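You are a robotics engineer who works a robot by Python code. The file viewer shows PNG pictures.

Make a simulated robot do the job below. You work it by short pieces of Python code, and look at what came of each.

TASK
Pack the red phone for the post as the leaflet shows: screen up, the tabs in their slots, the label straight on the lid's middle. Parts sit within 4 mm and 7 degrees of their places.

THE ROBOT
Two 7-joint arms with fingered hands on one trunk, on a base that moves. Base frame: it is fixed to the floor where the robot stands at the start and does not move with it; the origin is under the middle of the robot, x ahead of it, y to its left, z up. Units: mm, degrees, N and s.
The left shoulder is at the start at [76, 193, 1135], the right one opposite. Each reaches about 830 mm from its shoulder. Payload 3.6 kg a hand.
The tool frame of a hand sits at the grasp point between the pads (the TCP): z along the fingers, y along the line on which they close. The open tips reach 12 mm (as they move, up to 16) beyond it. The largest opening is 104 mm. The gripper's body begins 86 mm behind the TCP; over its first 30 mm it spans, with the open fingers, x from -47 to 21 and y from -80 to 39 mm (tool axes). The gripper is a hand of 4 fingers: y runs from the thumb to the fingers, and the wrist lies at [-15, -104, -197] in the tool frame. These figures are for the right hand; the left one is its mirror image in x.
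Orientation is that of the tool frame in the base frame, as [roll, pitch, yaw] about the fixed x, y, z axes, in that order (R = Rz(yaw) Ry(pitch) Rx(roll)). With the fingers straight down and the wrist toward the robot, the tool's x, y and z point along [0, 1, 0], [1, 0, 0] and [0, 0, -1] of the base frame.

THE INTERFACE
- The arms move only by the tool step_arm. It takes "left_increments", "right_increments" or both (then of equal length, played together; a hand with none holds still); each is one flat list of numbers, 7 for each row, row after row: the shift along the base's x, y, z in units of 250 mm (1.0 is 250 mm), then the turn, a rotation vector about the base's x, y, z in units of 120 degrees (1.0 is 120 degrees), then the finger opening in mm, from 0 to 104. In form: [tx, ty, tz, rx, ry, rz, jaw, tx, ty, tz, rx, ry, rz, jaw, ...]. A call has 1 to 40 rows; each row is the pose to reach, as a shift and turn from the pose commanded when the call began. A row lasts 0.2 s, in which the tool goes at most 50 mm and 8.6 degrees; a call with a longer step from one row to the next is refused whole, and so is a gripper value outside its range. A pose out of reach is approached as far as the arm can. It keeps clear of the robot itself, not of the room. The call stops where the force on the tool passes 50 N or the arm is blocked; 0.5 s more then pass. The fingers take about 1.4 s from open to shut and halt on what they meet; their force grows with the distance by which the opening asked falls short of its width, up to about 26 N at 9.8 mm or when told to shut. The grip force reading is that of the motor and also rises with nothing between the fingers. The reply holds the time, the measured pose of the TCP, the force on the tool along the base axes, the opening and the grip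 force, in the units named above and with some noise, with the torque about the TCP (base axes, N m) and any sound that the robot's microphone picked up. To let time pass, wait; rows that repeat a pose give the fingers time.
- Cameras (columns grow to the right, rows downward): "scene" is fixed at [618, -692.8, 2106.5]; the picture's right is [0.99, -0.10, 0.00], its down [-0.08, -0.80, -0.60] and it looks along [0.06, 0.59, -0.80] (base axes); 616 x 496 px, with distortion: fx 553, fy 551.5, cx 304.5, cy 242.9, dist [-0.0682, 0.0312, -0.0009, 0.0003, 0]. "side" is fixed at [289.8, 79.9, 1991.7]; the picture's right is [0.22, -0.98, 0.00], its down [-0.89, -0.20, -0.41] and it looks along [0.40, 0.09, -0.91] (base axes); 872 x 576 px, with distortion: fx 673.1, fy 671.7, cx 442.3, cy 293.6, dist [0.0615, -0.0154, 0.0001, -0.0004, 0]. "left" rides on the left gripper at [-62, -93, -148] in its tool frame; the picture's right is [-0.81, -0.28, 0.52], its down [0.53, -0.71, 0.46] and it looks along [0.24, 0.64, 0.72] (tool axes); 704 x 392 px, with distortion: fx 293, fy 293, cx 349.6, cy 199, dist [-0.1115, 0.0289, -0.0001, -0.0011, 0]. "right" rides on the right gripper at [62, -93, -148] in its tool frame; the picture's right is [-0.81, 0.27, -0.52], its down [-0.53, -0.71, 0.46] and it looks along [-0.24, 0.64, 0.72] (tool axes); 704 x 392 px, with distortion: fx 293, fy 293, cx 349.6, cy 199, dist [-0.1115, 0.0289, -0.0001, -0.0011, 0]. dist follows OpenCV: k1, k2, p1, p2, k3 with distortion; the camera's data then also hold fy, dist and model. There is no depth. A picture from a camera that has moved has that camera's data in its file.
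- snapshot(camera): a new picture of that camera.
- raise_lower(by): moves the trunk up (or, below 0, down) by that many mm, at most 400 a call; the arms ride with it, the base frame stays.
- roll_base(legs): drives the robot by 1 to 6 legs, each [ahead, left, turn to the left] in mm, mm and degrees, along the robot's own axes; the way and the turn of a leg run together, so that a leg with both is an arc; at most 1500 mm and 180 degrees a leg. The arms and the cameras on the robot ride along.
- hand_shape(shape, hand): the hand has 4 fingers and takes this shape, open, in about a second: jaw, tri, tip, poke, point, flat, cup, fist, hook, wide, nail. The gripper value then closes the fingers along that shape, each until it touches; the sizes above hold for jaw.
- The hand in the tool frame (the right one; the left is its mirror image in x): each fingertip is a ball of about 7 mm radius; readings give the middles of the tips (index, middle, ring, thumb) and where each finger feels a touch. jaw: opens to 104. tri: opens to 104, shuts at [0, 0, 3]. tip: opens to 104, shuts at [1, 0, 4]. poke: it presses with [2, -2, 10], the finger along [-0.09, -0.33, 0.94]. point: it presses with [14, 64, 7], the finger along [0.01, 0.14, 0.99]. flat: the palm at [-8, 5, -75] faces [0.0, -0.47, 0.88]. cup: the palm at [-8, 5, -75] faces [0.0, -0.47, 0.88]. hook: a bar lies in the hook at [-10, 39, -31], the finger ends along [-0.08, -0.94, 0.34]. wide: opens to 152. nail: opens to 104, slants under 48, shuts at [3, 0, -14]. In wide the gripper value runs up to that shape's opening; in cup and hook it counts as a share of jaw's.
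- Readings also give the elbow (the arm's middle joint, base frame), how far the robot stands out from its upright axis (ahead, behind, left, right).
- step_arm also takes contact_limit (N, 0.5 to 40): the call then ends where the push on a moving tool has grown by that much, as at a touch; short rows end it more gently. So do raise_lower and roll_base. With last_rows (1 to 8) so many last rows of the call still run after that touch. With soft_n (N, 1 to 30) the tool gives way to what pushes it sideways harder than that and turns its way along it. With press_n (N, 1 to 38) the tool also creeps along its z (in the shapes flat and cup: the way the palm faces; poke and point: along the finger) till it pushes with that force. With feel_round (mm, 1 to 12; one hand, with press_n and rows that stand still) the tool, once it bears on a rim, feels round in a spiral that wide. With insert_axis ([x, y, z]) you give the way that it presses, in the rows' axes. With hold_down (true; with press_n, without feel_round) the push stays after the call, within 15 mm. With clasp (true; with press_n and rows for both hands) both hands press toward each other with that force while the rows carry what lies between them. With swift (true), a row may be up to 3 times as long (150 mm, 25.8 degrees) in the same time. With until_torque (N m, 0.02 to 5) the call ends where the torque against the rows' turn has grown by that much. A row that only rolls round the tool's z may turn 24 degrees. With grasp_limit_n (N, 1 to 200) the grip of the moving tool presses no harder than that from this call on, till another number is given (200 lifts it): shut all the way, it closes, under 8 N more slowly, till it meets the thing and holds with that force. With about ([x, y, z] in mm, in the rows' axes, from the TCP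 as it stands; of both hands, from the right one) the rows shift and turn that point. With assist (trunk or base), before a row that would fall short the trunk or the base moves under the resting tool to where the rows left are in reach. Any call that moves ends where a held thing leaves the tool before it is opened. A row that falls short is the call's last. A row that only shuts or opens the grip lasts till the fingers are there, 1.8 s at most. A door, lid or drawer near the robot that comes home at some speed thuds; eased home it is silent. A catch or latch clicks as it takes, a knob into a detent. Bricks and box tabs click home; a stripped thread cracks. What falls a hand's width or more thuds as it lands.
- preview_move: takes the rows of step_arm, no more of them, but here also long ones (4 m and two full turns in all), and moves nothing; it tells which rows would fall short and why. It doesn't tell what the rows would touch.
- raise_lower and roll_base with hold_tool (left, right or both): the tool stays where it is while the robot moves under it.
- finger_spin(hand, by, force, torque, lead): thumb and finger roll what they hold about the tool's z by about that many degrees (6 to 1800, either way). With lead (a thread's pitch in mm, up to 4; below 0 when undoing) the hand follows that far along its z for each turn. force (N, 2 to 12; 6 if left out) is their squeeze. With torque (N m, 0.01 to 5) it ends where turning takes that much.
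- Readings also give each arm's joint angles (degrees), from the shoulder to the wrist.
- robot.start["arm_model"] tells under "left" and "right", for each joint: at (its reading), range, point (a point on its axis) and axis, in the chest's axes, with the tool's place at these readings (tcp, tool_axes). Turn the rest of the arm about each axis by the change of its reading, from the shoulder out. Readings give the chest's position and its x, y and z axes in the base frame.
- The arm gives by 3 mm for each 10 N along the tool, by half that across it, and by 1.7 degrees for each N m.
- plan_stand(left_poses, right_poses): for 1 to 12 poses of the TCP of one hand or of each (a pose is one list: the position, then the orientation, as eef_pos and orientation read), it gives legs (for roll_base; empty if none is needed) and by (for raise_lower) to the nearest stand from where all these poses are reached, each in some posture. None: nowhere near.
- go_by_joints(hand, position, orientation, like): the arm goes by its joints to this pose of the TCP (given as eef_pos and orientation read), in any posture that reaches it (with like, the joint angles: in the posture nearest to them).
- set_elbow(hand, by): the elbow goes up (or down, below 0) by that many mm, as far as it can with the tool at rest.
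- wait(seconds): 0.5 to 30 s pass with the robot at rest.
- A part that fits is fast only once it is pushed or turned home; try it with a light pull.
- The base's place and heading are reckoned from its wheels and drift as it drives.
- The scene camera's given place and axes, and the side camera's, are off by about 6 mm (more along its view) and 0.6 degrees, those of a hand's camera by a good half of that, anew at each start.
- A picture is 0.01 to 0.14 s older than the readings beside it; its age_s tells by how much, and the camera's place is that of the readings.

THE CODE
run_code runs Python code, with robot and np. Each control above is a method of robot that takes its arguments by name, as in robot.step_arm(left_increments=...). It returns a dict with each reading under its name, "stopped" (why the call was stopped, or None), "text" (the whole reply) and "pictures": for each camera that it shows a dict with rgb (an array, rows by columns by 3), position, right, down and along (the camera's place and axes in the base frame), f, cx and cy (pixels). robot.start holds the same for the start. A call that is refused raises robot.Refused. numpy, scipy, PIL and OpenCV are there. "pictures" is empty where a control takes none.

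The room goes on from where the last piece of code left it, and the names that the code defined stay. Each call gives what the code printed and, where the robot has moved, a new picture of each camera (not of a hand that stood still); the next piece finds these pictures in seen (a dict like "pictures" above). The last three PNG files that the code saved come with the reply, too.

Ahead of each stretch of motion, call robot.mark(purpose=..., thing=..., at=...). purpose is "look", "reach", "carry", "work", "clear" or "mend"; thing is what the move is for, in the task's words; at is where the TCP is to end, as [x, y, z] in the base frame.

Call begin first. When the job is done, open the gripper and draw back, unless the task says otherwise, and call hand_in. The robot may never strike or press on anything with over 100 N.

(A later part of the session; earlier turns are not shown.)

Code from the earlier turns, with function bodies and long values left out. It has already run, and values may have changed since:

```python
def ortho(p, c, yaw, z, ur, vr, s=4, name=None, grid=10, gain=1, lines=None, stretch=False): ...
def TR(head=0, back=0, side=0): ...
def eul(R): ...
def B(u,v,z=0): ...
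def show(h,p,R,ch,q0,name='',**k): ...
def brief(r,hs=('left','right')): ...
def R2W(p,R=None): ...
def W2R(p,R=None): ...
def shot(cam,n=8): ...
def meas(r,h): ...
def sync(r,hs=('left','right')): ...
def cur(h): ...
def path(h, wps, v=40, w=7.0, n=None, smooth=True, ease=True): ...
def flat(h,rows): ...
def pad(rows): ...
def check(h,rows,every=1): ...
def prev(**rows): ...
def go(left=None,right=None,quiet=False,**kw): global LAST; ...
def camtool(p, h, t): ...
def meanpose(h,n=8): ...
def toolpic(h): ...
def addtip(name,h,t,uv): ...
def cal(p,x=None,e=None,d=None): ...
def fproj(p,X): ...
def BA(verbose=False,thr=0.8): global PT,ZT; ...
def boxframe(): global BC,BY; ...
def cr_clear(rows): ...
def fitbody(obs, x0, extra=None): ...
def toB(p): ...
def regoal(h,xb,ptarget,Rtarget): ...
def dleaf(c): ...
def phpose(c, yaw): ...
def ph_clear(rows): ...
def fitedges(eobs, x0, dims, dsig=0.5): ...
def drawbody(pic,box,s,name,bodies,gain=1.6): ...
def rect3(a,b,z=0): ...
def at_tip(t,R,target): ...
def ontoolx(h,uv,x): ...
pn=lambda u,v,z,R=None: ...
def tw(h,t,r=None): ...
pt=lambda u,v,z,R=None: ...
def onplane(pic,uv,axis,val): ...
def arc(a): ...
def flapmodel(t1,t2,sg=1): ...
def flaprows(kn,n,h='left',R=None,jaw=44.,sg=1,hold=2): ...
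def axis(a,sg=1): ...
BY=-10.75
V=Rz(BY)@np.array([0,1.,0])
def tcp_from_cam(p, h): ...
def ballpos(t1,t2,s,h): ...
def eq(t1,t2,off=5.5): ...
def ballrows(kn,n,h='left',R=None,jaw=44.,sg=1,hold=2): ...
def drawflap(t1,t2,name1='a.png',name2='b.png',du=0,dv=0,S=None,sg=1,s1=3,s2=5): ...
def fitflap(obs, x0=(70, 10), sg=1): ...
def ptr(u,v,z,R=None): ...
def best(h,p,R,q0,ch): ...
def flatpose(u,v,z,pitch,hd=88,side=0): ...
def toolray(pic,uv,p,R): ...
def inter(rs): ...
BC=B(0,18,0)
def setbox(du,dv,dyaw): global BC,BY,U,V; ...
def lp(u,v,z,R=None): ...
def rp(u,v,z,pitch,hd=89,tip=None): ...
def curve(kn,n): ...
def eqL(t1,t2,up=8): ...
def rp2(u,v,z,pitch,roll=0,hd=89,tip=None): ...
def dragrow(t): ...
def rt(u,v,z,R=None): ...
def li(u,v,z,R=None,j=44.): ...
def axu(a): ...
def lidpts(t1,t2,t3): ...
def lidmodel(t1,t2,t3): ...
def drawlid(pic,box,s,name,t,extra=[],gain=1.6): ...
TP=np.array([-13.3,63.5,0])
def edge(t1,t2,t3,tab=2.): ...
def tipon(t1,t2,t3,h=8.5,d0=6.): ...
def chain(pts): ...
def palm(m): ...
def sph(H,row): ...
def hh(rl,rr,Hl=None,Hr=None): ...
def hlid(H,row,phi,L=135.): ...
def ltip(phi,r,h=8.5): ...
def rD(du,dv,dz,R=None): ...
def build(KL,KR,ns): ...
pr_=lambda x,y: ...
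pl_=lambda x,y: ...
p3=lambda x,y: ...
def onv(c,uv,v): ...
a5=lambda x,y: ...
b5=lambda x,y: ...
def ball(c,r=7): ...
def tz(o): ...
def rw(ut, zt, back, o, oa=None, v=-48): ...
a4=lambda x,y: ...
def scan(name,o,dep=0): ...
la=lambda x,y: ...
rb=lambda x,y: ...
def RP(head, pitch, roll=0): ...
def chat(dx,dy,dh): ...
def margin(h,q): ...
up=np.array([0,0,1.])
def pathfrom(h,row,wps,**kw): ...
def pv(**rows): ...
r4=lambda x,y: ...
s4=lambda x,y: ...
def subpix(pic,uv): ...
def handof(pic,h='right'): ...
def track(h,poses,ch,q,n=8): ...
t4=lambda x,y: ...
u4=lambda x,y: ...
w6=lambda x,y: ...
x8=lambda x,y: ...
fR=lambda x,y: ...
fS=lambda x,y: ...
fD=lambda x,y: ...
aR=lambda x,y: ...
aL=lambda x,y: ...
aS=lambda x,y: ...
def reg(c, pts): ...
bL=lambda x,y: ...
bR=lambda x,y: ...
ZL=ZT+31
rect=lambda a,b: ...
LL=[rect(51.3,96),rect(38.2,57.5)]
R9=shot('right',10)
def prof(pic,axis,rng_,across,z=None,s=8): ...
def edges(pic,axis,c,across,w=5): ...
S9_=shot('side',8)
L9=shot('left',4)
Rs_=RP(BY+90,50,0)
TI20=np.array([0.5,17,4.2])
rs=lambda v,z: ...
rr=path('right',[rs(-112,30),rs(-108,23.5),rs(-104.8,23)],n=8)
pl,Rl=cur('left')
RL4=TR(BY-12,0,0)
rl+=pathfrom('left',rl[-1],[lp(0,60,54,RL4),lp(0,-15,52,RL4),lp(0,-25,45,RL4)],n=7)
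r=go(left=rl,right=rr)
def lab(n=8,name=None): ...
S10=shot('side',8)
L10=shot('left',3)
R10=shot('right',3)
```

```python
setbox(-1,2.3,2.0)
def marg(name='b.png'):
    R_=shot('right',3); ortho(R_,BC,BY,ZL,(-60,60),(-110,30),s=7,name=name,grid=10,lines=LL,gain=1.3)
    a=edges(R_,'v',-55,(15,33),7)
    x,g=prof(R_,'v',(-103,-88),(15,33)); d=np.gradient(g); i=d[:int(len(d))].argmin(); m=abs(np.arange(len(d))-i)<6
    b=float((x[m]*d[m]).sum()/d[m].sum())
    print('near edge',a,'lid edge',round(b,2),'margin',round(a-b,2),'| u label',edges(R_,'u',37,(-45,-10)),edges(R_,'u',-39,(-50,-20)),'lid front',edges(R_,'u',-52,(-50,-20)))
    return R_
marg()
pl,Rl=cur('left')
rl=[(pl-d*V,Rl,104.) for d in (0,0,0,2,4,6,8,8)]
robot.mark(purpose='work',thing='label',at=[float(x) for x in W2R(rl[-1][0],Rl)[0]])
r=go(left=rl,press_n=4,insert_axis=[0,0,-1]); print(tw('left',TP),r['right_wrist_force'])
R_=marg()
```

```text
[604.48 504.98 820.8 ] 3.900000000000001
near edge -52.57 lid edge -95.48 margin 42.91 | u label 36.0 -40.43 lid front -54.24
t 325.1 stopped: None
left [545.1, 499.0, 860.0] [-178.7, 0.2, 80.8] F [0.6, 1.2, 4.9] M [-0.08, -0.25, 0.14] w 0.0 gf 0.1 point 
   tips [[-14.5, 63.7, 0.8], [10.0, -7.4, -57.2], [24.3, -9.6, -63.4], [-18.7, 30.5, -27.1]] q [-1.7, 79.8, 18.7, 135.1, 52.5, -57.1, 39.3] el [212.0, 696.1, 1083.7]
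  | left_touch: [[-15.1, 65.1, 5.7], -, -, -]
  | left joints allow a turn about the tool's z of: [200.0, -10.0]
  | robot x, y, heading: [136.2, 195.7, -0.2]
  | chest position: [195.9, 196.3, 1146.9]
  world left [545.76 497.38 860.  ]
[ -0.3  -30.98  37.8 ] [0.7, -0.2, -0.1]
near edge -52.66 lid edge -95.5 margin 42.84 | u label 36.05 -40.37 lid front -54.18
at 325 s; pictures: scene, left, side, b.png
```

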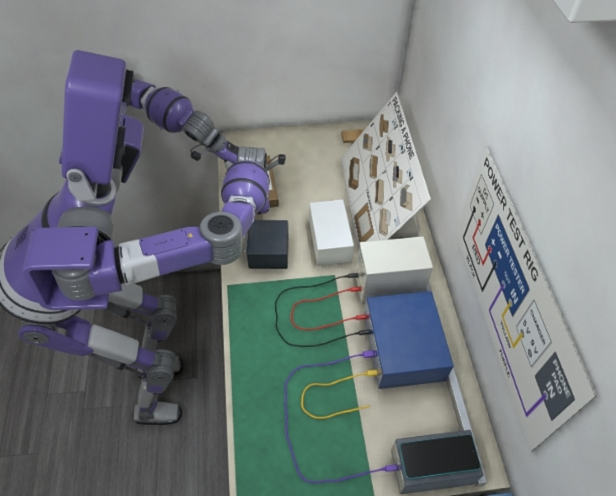

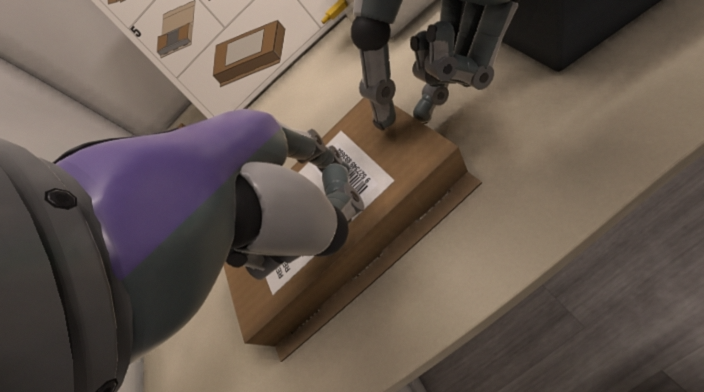

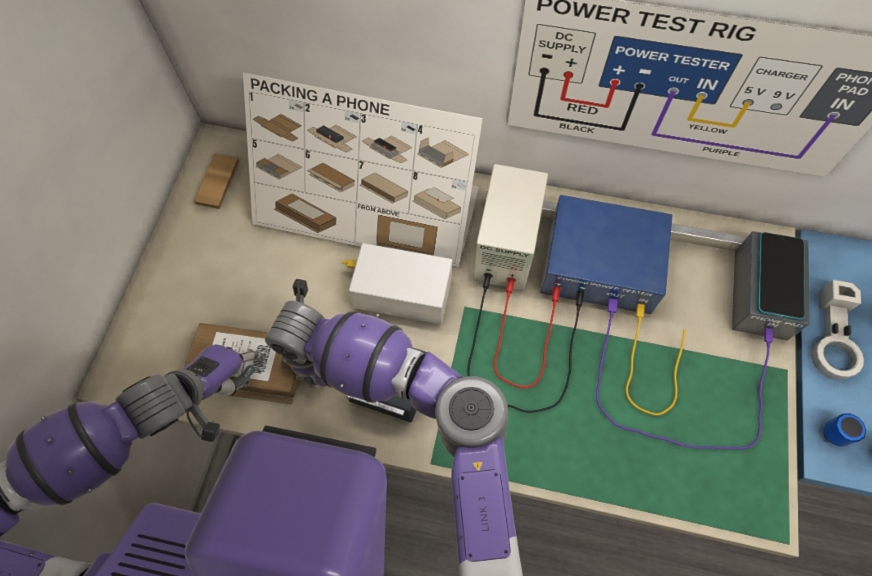

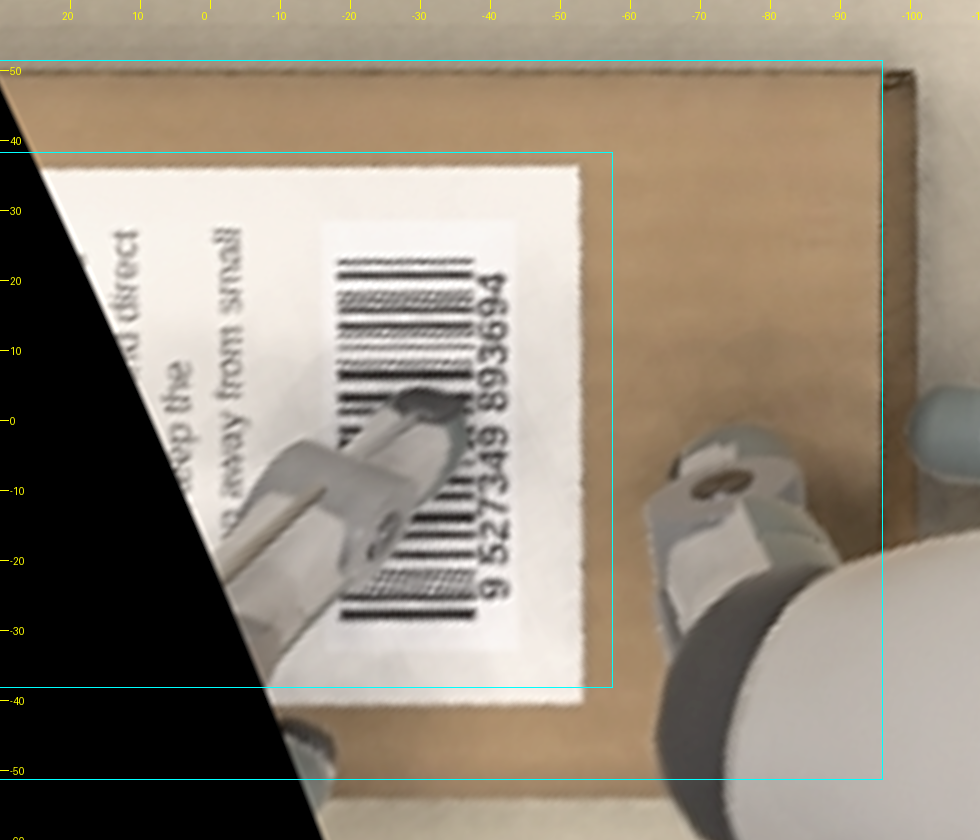

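```python
RL5=TR(BY-16,15,0); t=tw('left',TP)
pl,Rl=cur('left'); pq,Rq=cur('right')
rl=[(pl+4*up,Rl,104.)]; rl+=pathfrom('left',rl[-1],[lp(0,-26,44,TR(BY-15,10,0)),lp(0,-24,42,RL5)],n=4)
rr=[(pq+d*V,Rq,20.) for d in (1,2,3,4,4.5)]
print(pv(left=rl,right=rr))
robot.mark(purpose='work',thing='label',at=[float(x) for x in W2R(rl[-1][0],RL5)[0]])
r=go(left=rl,right=rr); sync(r,['left']); print(tw('left',TP))
pl,Rl=cur('left')
rl=[(pl-d*V-1.5*up,Rl,104.) for d in (0,0,0,0,0,1.5,3,4.5,6,6,6)]
r=go(left=rl,press_n=6,insert_axis=[0,0,-1]); print(tw('left',TP),[l for l in r['text'].split('\n') if 'mean' in l],r['right_wrist_force'])
R_=marg()
```

```text
['every row is in reach']
t 327.0 stopped: None
left [547.3, 506.9, 844.9] [165.4, -0.7, 78.0] F [0.3, 0.0, -0.5] M [-0.03, -0.01, 0.02] w 96.1 gf 0.0 point 
   tips [[-14.5, 63.7, 0.8], [10.0, -7.4, -57.2], [24.3, -9.6, -63.4], [-18.7, 30.5, -27.1]] q [-11.4, 59.8, 25.5, 136.0, 41.4, -44.0, 23.9] el [139.8, 668.3, 1012.2]
right [606.8, 415.0, 857.0] [-139.9, 0.1, 2.1] F [-0.5, 0.0, 0.4] M [-0.02, 0.02, -0.01] w 20.9 gf 0.0 tip 
   tips [[0.0, 16.1, 4.1], [-7.7, -3.9, -46.4], [-24.9, -7.1, -56.5], [0.4, -17.5, 2.8]] q [115.1, -10.9, -95.3, 68.2, -92.4, 80.9, -12.7] el [510.3, 92.5, 1103.4]
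  | left joints allow a turn about the tool's z of: [200.0, -80.0]
  | right joints allow a turn about the tool's z of: [360.0, -90.0]
  | robot x, y, heading: [136.2, 195.7, -0.2]
  | chest position: [196.3, 196.2, 1146.9]
  world left [547.97 505.28 844.9 ]
  world right [607.39 413.33 857.  ]
[ -0.98 -25.71  39.94]
t 329.9 stopped: None
left [549.6, 501.8, 840.2] [164.7, -0.3, 78.3] F [1.2, 3.0, 6.5] M [-0.19, -0.27, 0.13] w 96.1 gf 0.1 point 
   tips [[-13.5, 63.0, -0.9], [10.0, -7.4, -57.2], [24.3, -9.6, -63.4], [-18.7, 30.5, -27.1]] q [-9.9, 58.8, 23.1, 136.0, 39.2, -43.4, 24.7] el [138.5, 663.6, 1005.5]
  | left_touch: [[-14.2, 62.4, 4.0], -, -, -]
  | right_touch: [[-0.1, 13.3, 9.8], -, -, -]
  | left joints allow a turn about the tool's z of: [20.0, -120.0]
  | robot x, y, heading: [136.2, 195.7, -0.2]
  | chest position: [196.1, 196.3, 1146.9]
  world left [550.26 500.18 840.2 ]
[  0.95 -30.51  36.08] ['left_mean force: [0.5, 2.89, 5.32]', 'right_mean force: [0.13, -0.17, 0.11]'] [-0.6, 0.0, 0.0]
near edge -53.28 lid edge -96.18 margin 42.9 | u label 39.08 -37.44 lid front -51.26
at 330 s; pictures: scene, right, left, side, b.png
```

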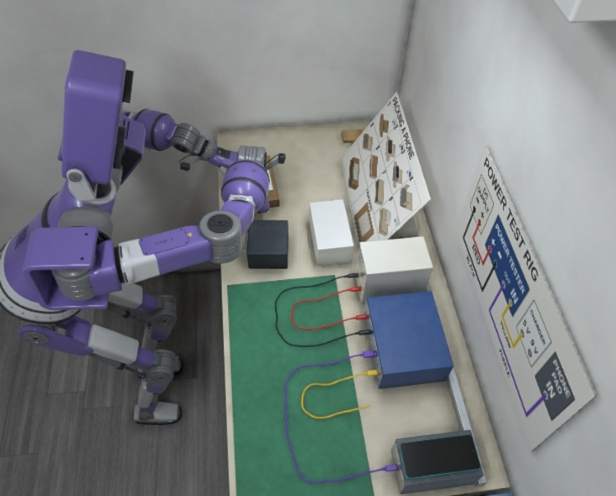

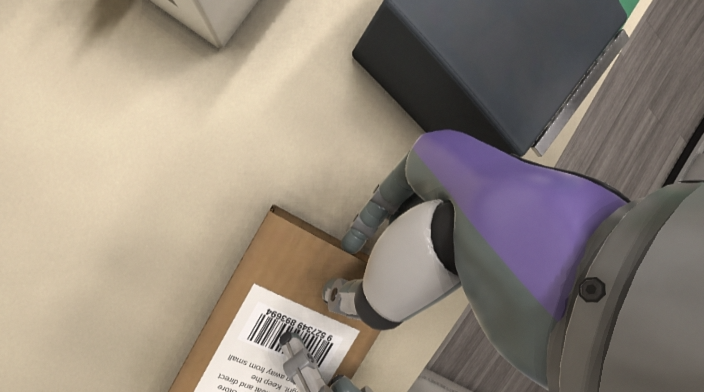

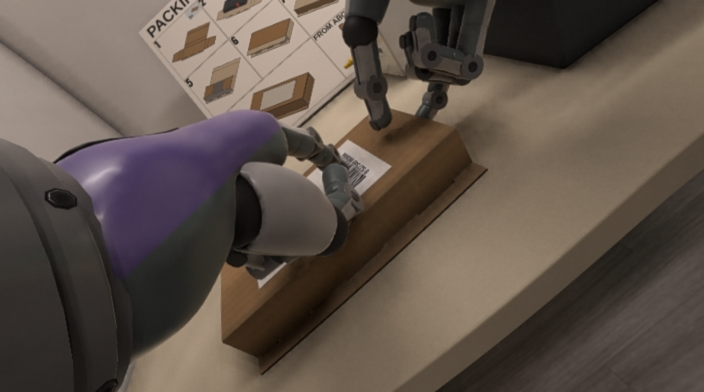

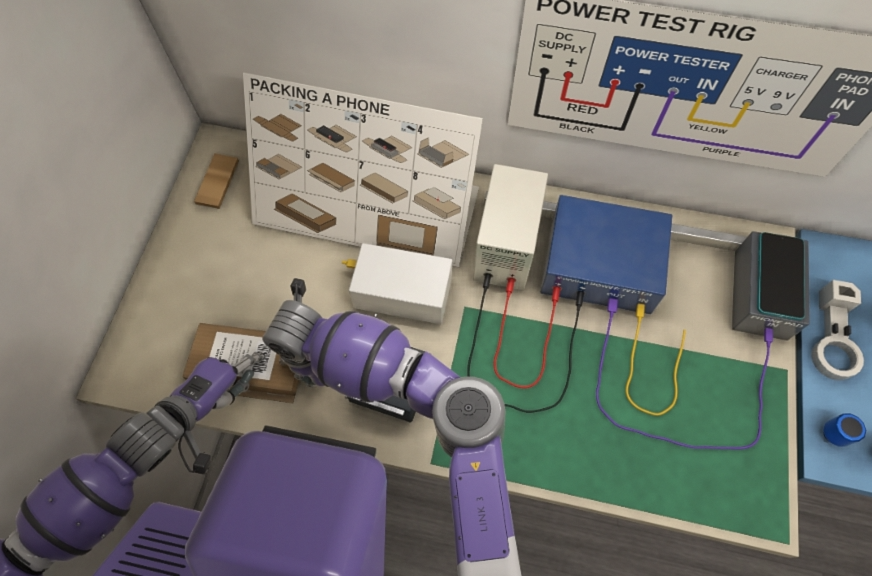

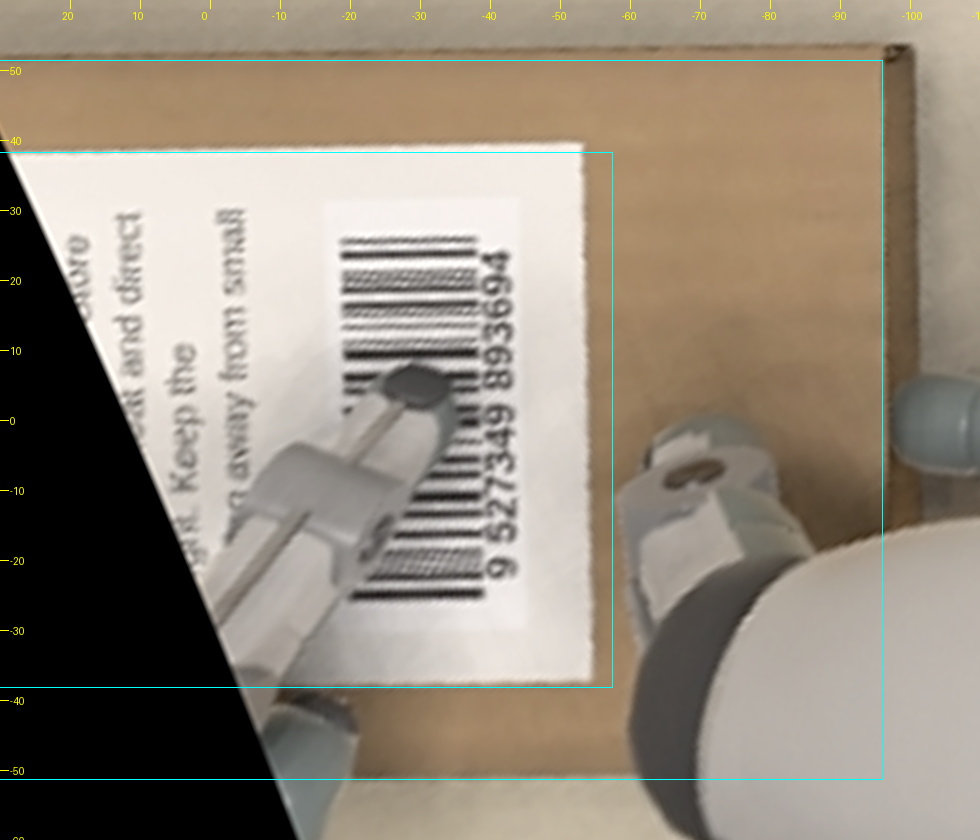

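```python
pl,Rl=cur('left')
rl=[(pl-d*V,Rl,104.) for d in (1,2,3,4,5,5,5,5)]
r=go(left=rl,press_n=6,insert_axis=[0,0,-1]); print(tw('left',TP),[l for l in r['text'].split('\n') if 'mean' in l],r['right_wrist_force'])
R_=marg()
```

```text
t 331.8 stopped: None
left [550.9, 496.9, 840.1] [164.4, -0.2, 78.1] F [-1.4, 3.2, 6.6] M [-0.21, -0.36, 0.17] w 0.0 gf 0.1 point 
   tips [[-13.5, 62.7, -0.4], [10.0, -7.4, -57.2], [24.3, -9.6, -63.4], [-18.7, 30.5, -27.1]] q [-9.0, 58.5, 21.9, 136.5, 38.0, -43.9, 25.4] el [139.9, 658.7, 1001.2]
  | left_touch: [[-14.7, 61.5, 5.0], -, -, -]
  | right_touch: [[0.3, 13.2, 8.5], -, -, -]
  | left joints allow a turn about the tool's z of: [190.0, -90.0]
  | robot x, y, heading: [136.2, 195.7, -0.2]
  | chest position: [196.3, 196.3, 1148.0]
  world left [551.56 495.28 840.1 ]
[  1.73 -35.63  36.33] ['left_mean force: [0.26, 3.08, 5.63]', 'right_mean force: [-0.28, -0.81, 0.38]'] [0.4, -1.3, -1.1]
near edge -54.08 lid edge -97.1 margin 43.02 | u label 38.93 -37.62 lid front -51.46
at 332 s; pictures: scene, left, side, b.png
```

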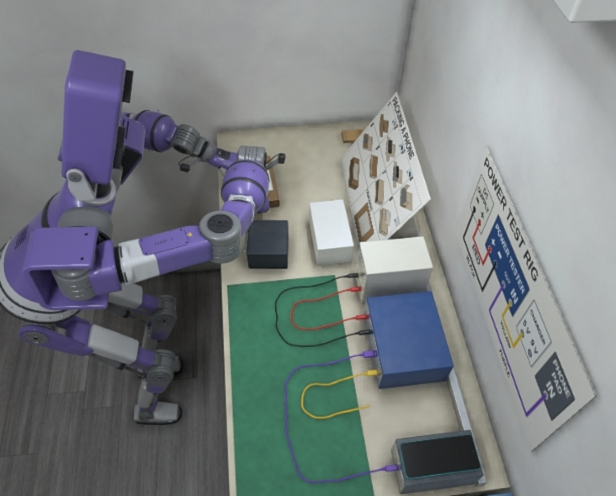

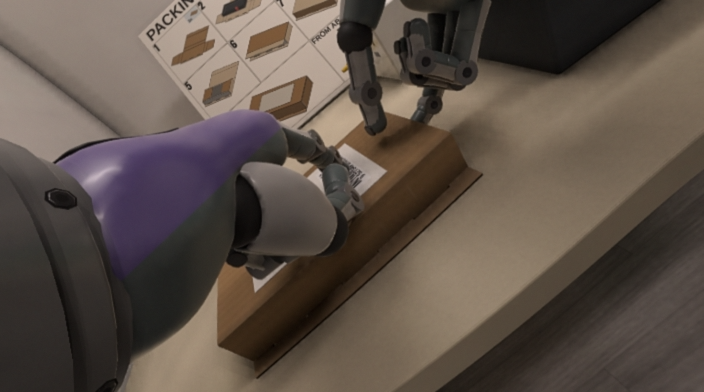

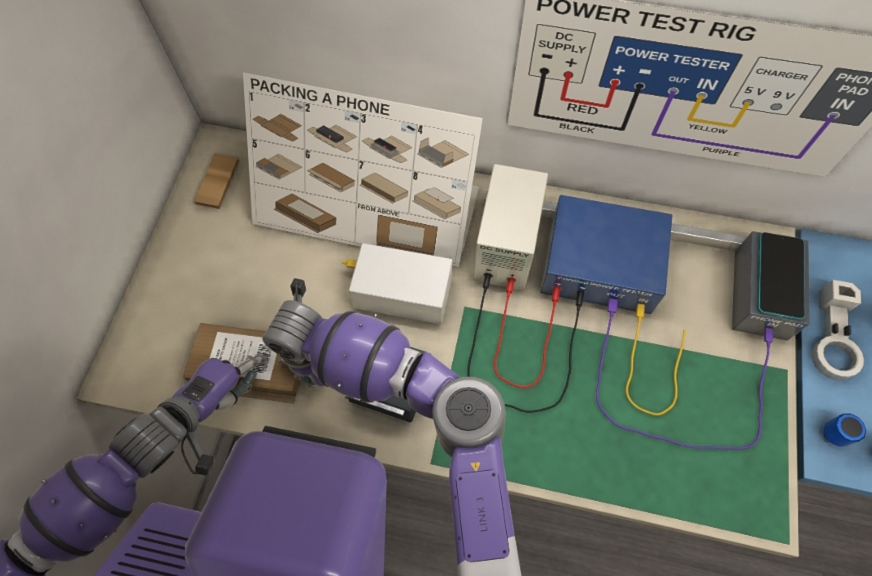

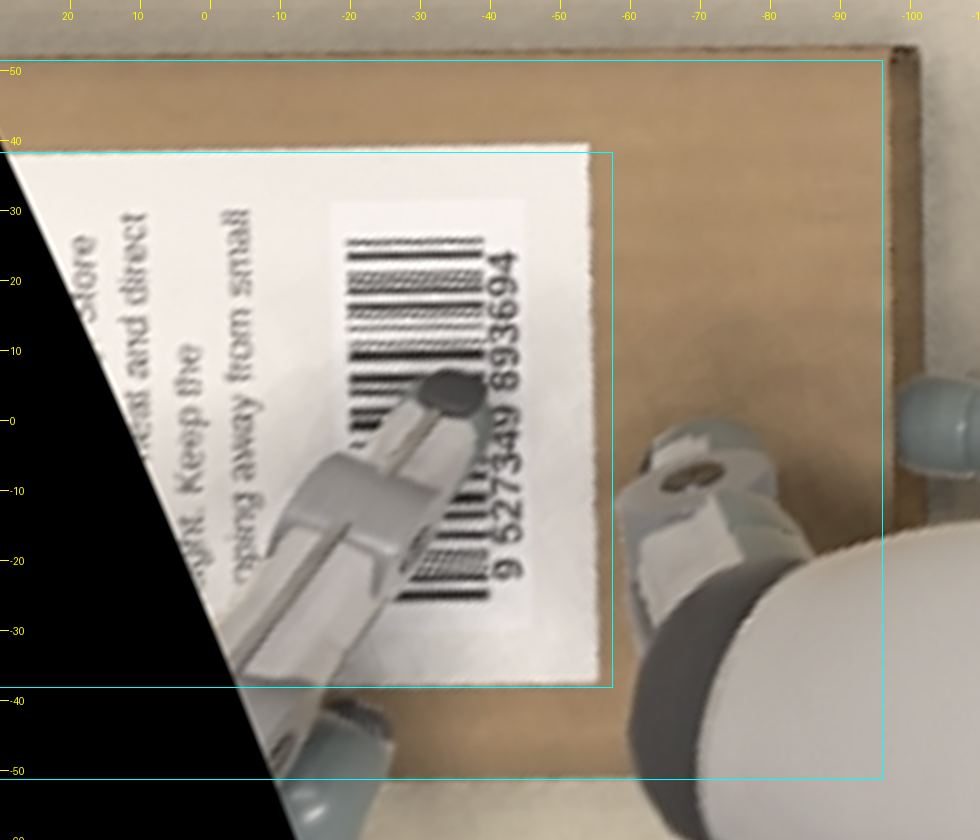

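```python
pl,Rl=cur('left')
rl=[(pl-d*V,Rl,104.) for d in (0,0,0,0,1.5,3,4.5,6,7,7,7)]
r=go(left=rl,press_n=18,insert_axis=[0,0,-1]); print(tw('left',TP),[l for l in r['text'].split('\n') if 'mean' in l],r['right_wrist_force'])
R_=marg()
```

```text
t 334.2 stopped: None
left [550.4, 490.9, 838.0] [162.5, -0.1, 78.6] F [-4.5, 9.0, 18.3] M [-0.6, -1.13, 0.43] w 95.9 gf 0.0 point 
   tips [[-12.3, 64.2, 0.1], [10.0, -7.4, -57.2], [24.3, -9.6, -63.4], [-18.7, 30.5, -27.1]] q [-7.8, 56.2, 19.6, 136.6, 34.6, -42.7, 26.0] el [136.1, 655.1, 989.8]
  | left_touch: [[-11.6, 63.4, 3.3], -, -, -]
  | right_touch: [[0.2, 14.4, 7.7], -, -, -]
  | left joints allow a turn about the tool's z of: [30.0, -100.0]
  | robot x, y, heading: [136.3, 195.7, -0.2]
  | chest position: [195.6, 197.5, 1147.9]
  world left [551.05 489.28 838.  ]
[  0.51 -40.91  36.27] ['left_mean force: [-4.34, 9.26, 18.55]', 'right_mean force: [1.56, -2.33, 0.64]'] [2.5, -2.5, 0.0]
near edge -56.25 lid edge -99.27 margin 43.02 | u label 38.53 -38.13 lid front -51.96
at 334 s; pictures: scene, left, side, b.png
```

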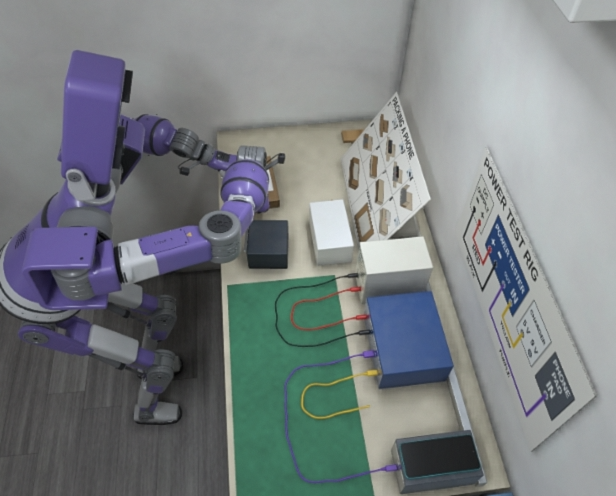

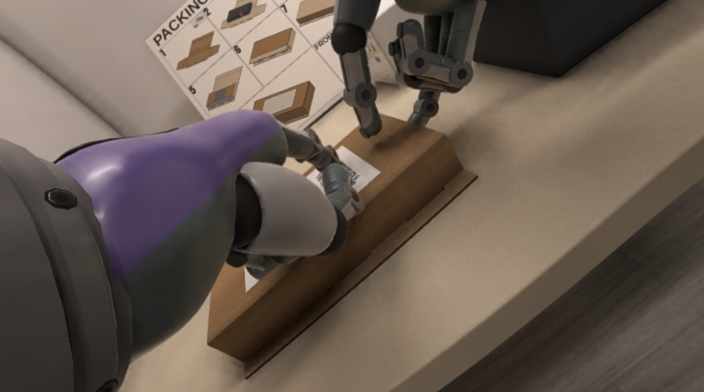

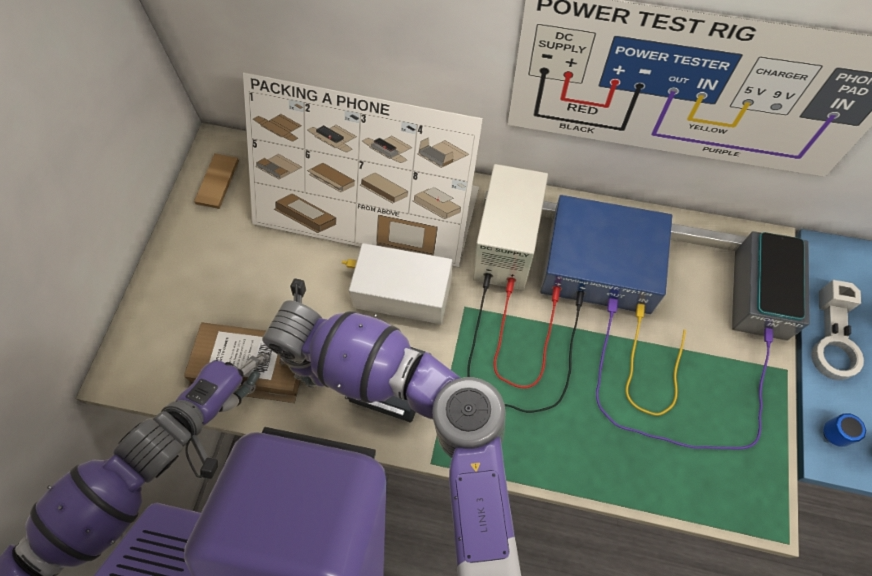

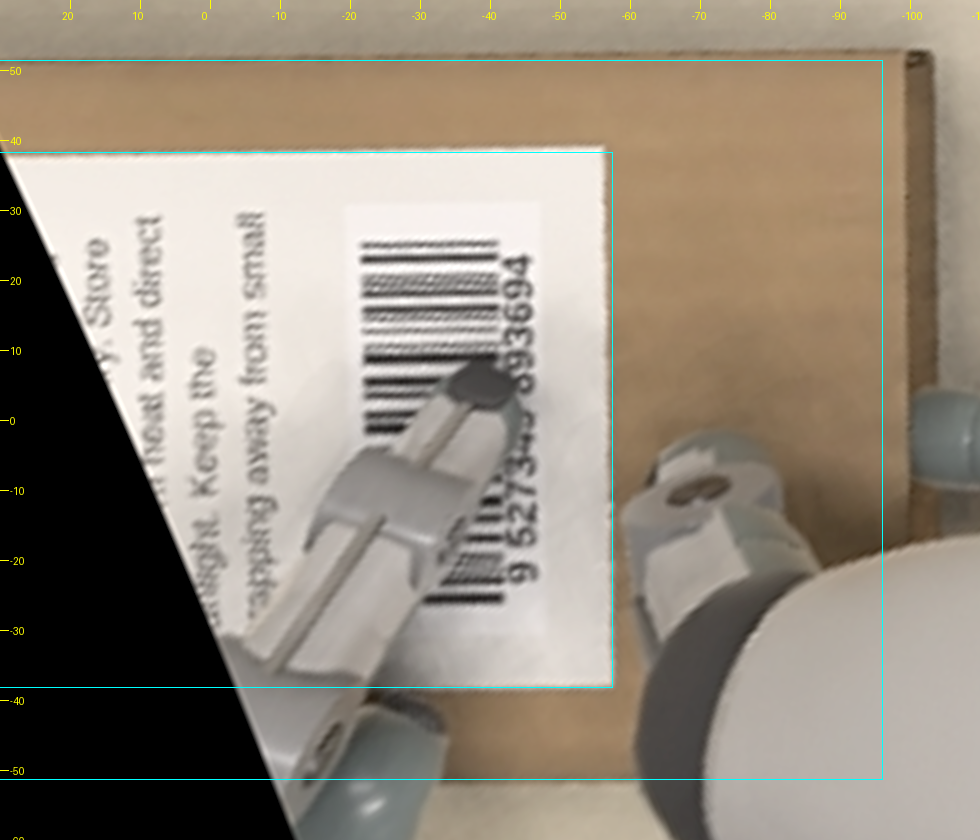

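```python
setbox(1,-3.3,0.7)
pl,Rl=cur('left'); t=tw('left',TP); print(t)
rl=[(pl+11*up+2*V,Rl,104.)]; rl+=pathfrom('left',rl[-1],[(pl+26*up+20*V,Rl,104.),(pl+26*up+80*V,Rl,104.),(pl+21*up+(54-t[1])*V,Rl,104.)],n=6)
robot.mark(purpose='work',thing='label',at=[float(x) for x in W2R(lp(0,-15,38,RL5)[0],RL5)[0]])
r=go(left=rl); sync(r,['left']); t=tw('left',TP); print(t)
pl,Rl=cur('left')
rl=[lp(0,52,41,Rl)]+[lp(0,v,38.5,Rl) for v in (52,52,52,50,44,36,28,20,12,4,-4,-12,-18,-20)]
r=go(left=rl,press_n=7,insert_axis=[0,0,-1]); print(tw('left',TP),[l for l in r['text'].split('\n') if 'mean' in l])
R_=marg()
```

```text
[605.7  501.75 820.8 ] 4.6000000000000005
[ -0.95 -37.61  36.27]
t 336.1 stopped: None
left [543.1, 580.7, 847.4] [165.4, -0.1, 77.7] F [0.1, -0.3, -0.1] M [0.0, -0.03, 0.02] w 95.9 gf 0.1 point 
   tips [[-14.2, 61.6, -0.1], [10.0, -7.4, -57.2], [24.3, -9.6, -63.4], [-18.7, 30.5, -27.1]] q [-24.6, 59.8, 42.1, 125.9, 64.4, -35.4, 2.6] el [114.9, 666.6, 1038.5]
  | left joints allow a turn about the tool's z of: [200.0, -90.0]
  | robot x, y, heading: [136.2, 195.7, -0.2]
  | chest position: [196.6, 195.9, 1146.7]
  world left [543.83 579.09 847.4 ]
[-0.57 51.38 42.58]
t 339.4 stopped: None
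left [549.3, 511.5, 839.9] [164.3, -0.2, 78.2] F [0.0, 3.0, 7.2] M [-0.28, -0.42, 0.17] w 95.9 gf 0.2 point 
   tips [[-14.2, 61.6, -0.1], [10.0, -7.4, -57.2], [24.3, -9.6, -63.4], [-18.7, 30.5, -27.1]] q [-10.8, 57.5, 25.1, 134.6, 42.1, -42.3, 20.9] el [133.0, 660.6, 1001.6]
  | left_touch: [[-16.0, 63.6, 3.9], -, -, -]
  | right_touch: [[0.2, 13.3, 7.4], -, -, -]
  | left joints allow a turn about the tool's z of: [200.0, -130.0]
  | robot x, y, heading: [136.2, 195.7, -0.2]
  | chest position: [196.1, 195.9, 1146.7]
  world left [549.97 509.88 839.9 ]
[ -0.05 -17.55  36.23] []
near edge -52.95 lid edge -96.0 margin 43.05 | u label 37.67 -39.23 lid front -53.12
at 339 s; pictures: scene, left, side, b.png
```

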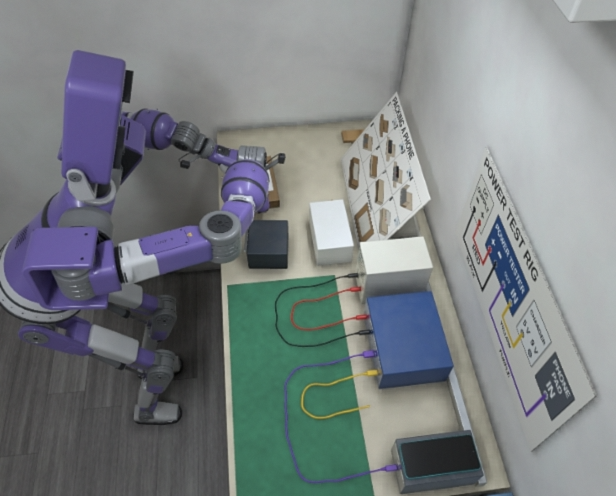

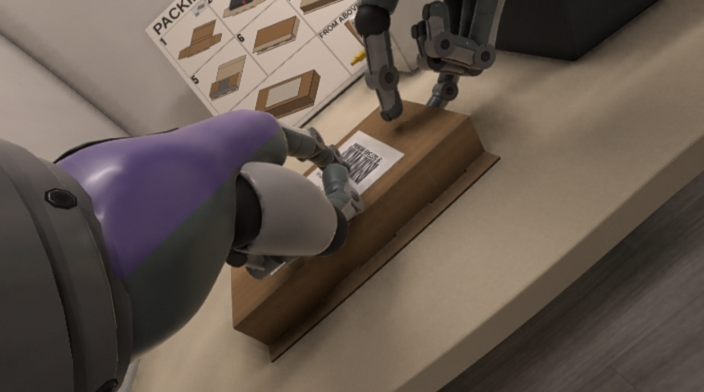

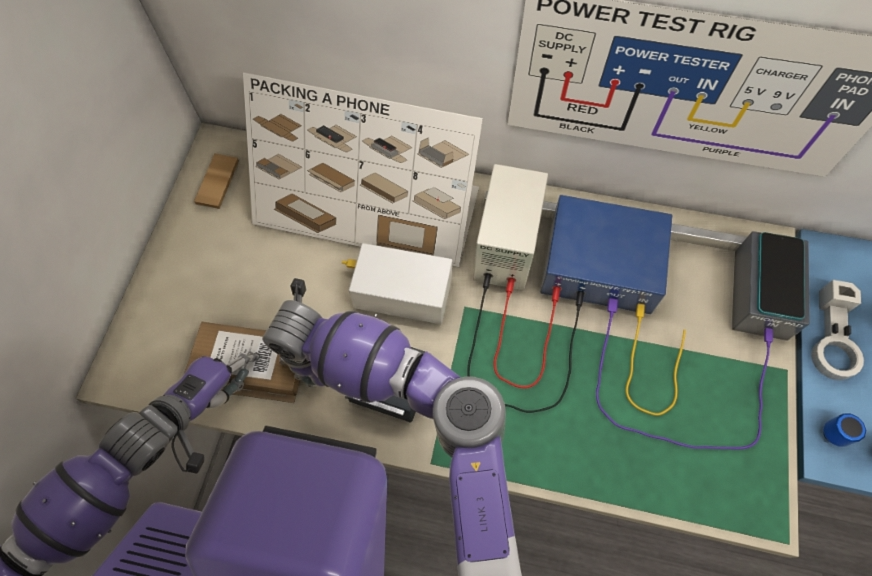

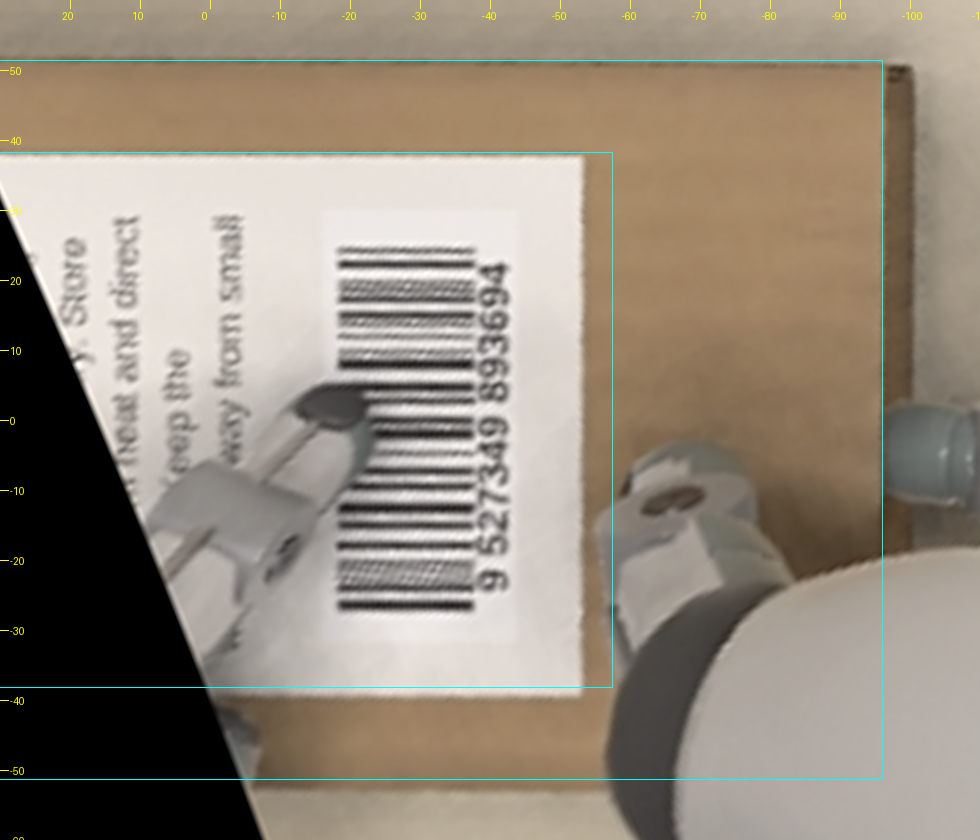

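```python
pl,Rl=cur('left'); pq,Rq=cur('right')
rl=[(pl+9*up,Rl,104.)]; rl+=pathfrom('left',rl[-1],[(pl+45*up+8*V,Rl,104.),lp(-25,75,165,TR(BY-18,2,0))],n=8)
rr=[(pq-4*V+2*up,Rq,20.),(pq-6*V+16*up,Rq,20.)]; rr+=pathfrom('right',rr[-1],[(pq-5*V+65*up,Rq,26.),(B(-10,-85,185),Rq,104.)],n=7)+[]
rr+=[rr[-1]]*2
print(pv(left=rl,right=rr)); check('left',rl); check('right',rr)
robot.mark(purpose='clear',thing='box',at=[float(x) for x in W2R(rr[-1][0],Rq)[0]])
r=go(left=rl,right=rr)
SF=shot('side',16); LF=shot('left',12); RF_=shot('right',12); ScF=shot('scene',12)
ortho(SF,BC,BY,ZL,(-75,65),(-115,110),s=5,name='a.png',grid=10,lines=LL,gain=1.3)
ortho(RF_,BC,BY,ZL,(-75,65),(-115,110),s=5,name='b.png',grid=10,lines=LL,gain=1.3)
ortho(LF,BC,BY,ZL,(-75,65),(-115,110),s=5,name='c.png',grid=10,lines=LL,gain=1.5)
```

```text
['every row is in reach']
left rows 9 min clearance (23, 'el', 'wall') max ik err 0.0 end q [-13.  66.  66. 126.  85. -77.   2.] elbow [ 153.  684. 1054.]
right rows 11 min clearance (20, 'h3', 'printer') max ik err 0.0 end q [129. -12. -84.  67. -83.  94. -12.] elbow [ 509.   93. 1186.]
t 341.8 stopped: None
left [516.0, 601.2, 980.1] [179.2, -0.1, 76.1] F [0.5, 0.3, -0.3] M [0.05, -0.02, 0.0] w 95.9 gf 0.1 point 
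   tips [[-14.2, 61.6, -0.1], [10.0, -7.4, -57.2], [24.3, -9.6, -63.4], [-18.7, 30.5, -27.1]] q [-14.7, 66.4, 64.9, 126.3, 84.8, -75.9, 2.1] el [151.2, 685.5, 1061.6]
right [600.9, 419.6, 1006.2] [-139.9, 0.1, 2.1] F [0.3, -0.4, 1.1] M [0.02, 0.01, 0.01] w 92.7 gf 0.1 tip 
   tips [[-0.1, 58.4, 0.7], [-7.7, -3.9, -46.4], [-24.9, -7.1, -56.5], [-0.2, -58.7, 2.3]] q [130.2, -11.5, -86.9, 67.6, -80.4, 91.6, -12.3] el [506.9, 94.1, 1197.0]
  | left joints allow a turn about the tool's z of: [180.0, -150.0]
  | right joints allow a turn about the tool's z of: [360.0, -270.0]
  | robot x, y, heading: [136.2, 195.7, -0.2]
  | chest position: [195.4, 197.2, 1151.7]
  world left [516.75 599.61 980.1 ]
  world right [ 601.49  417.94 1006.2 ]
at 351 s; pictures: scene, right, left, side, a.png, b.png, c.png
```

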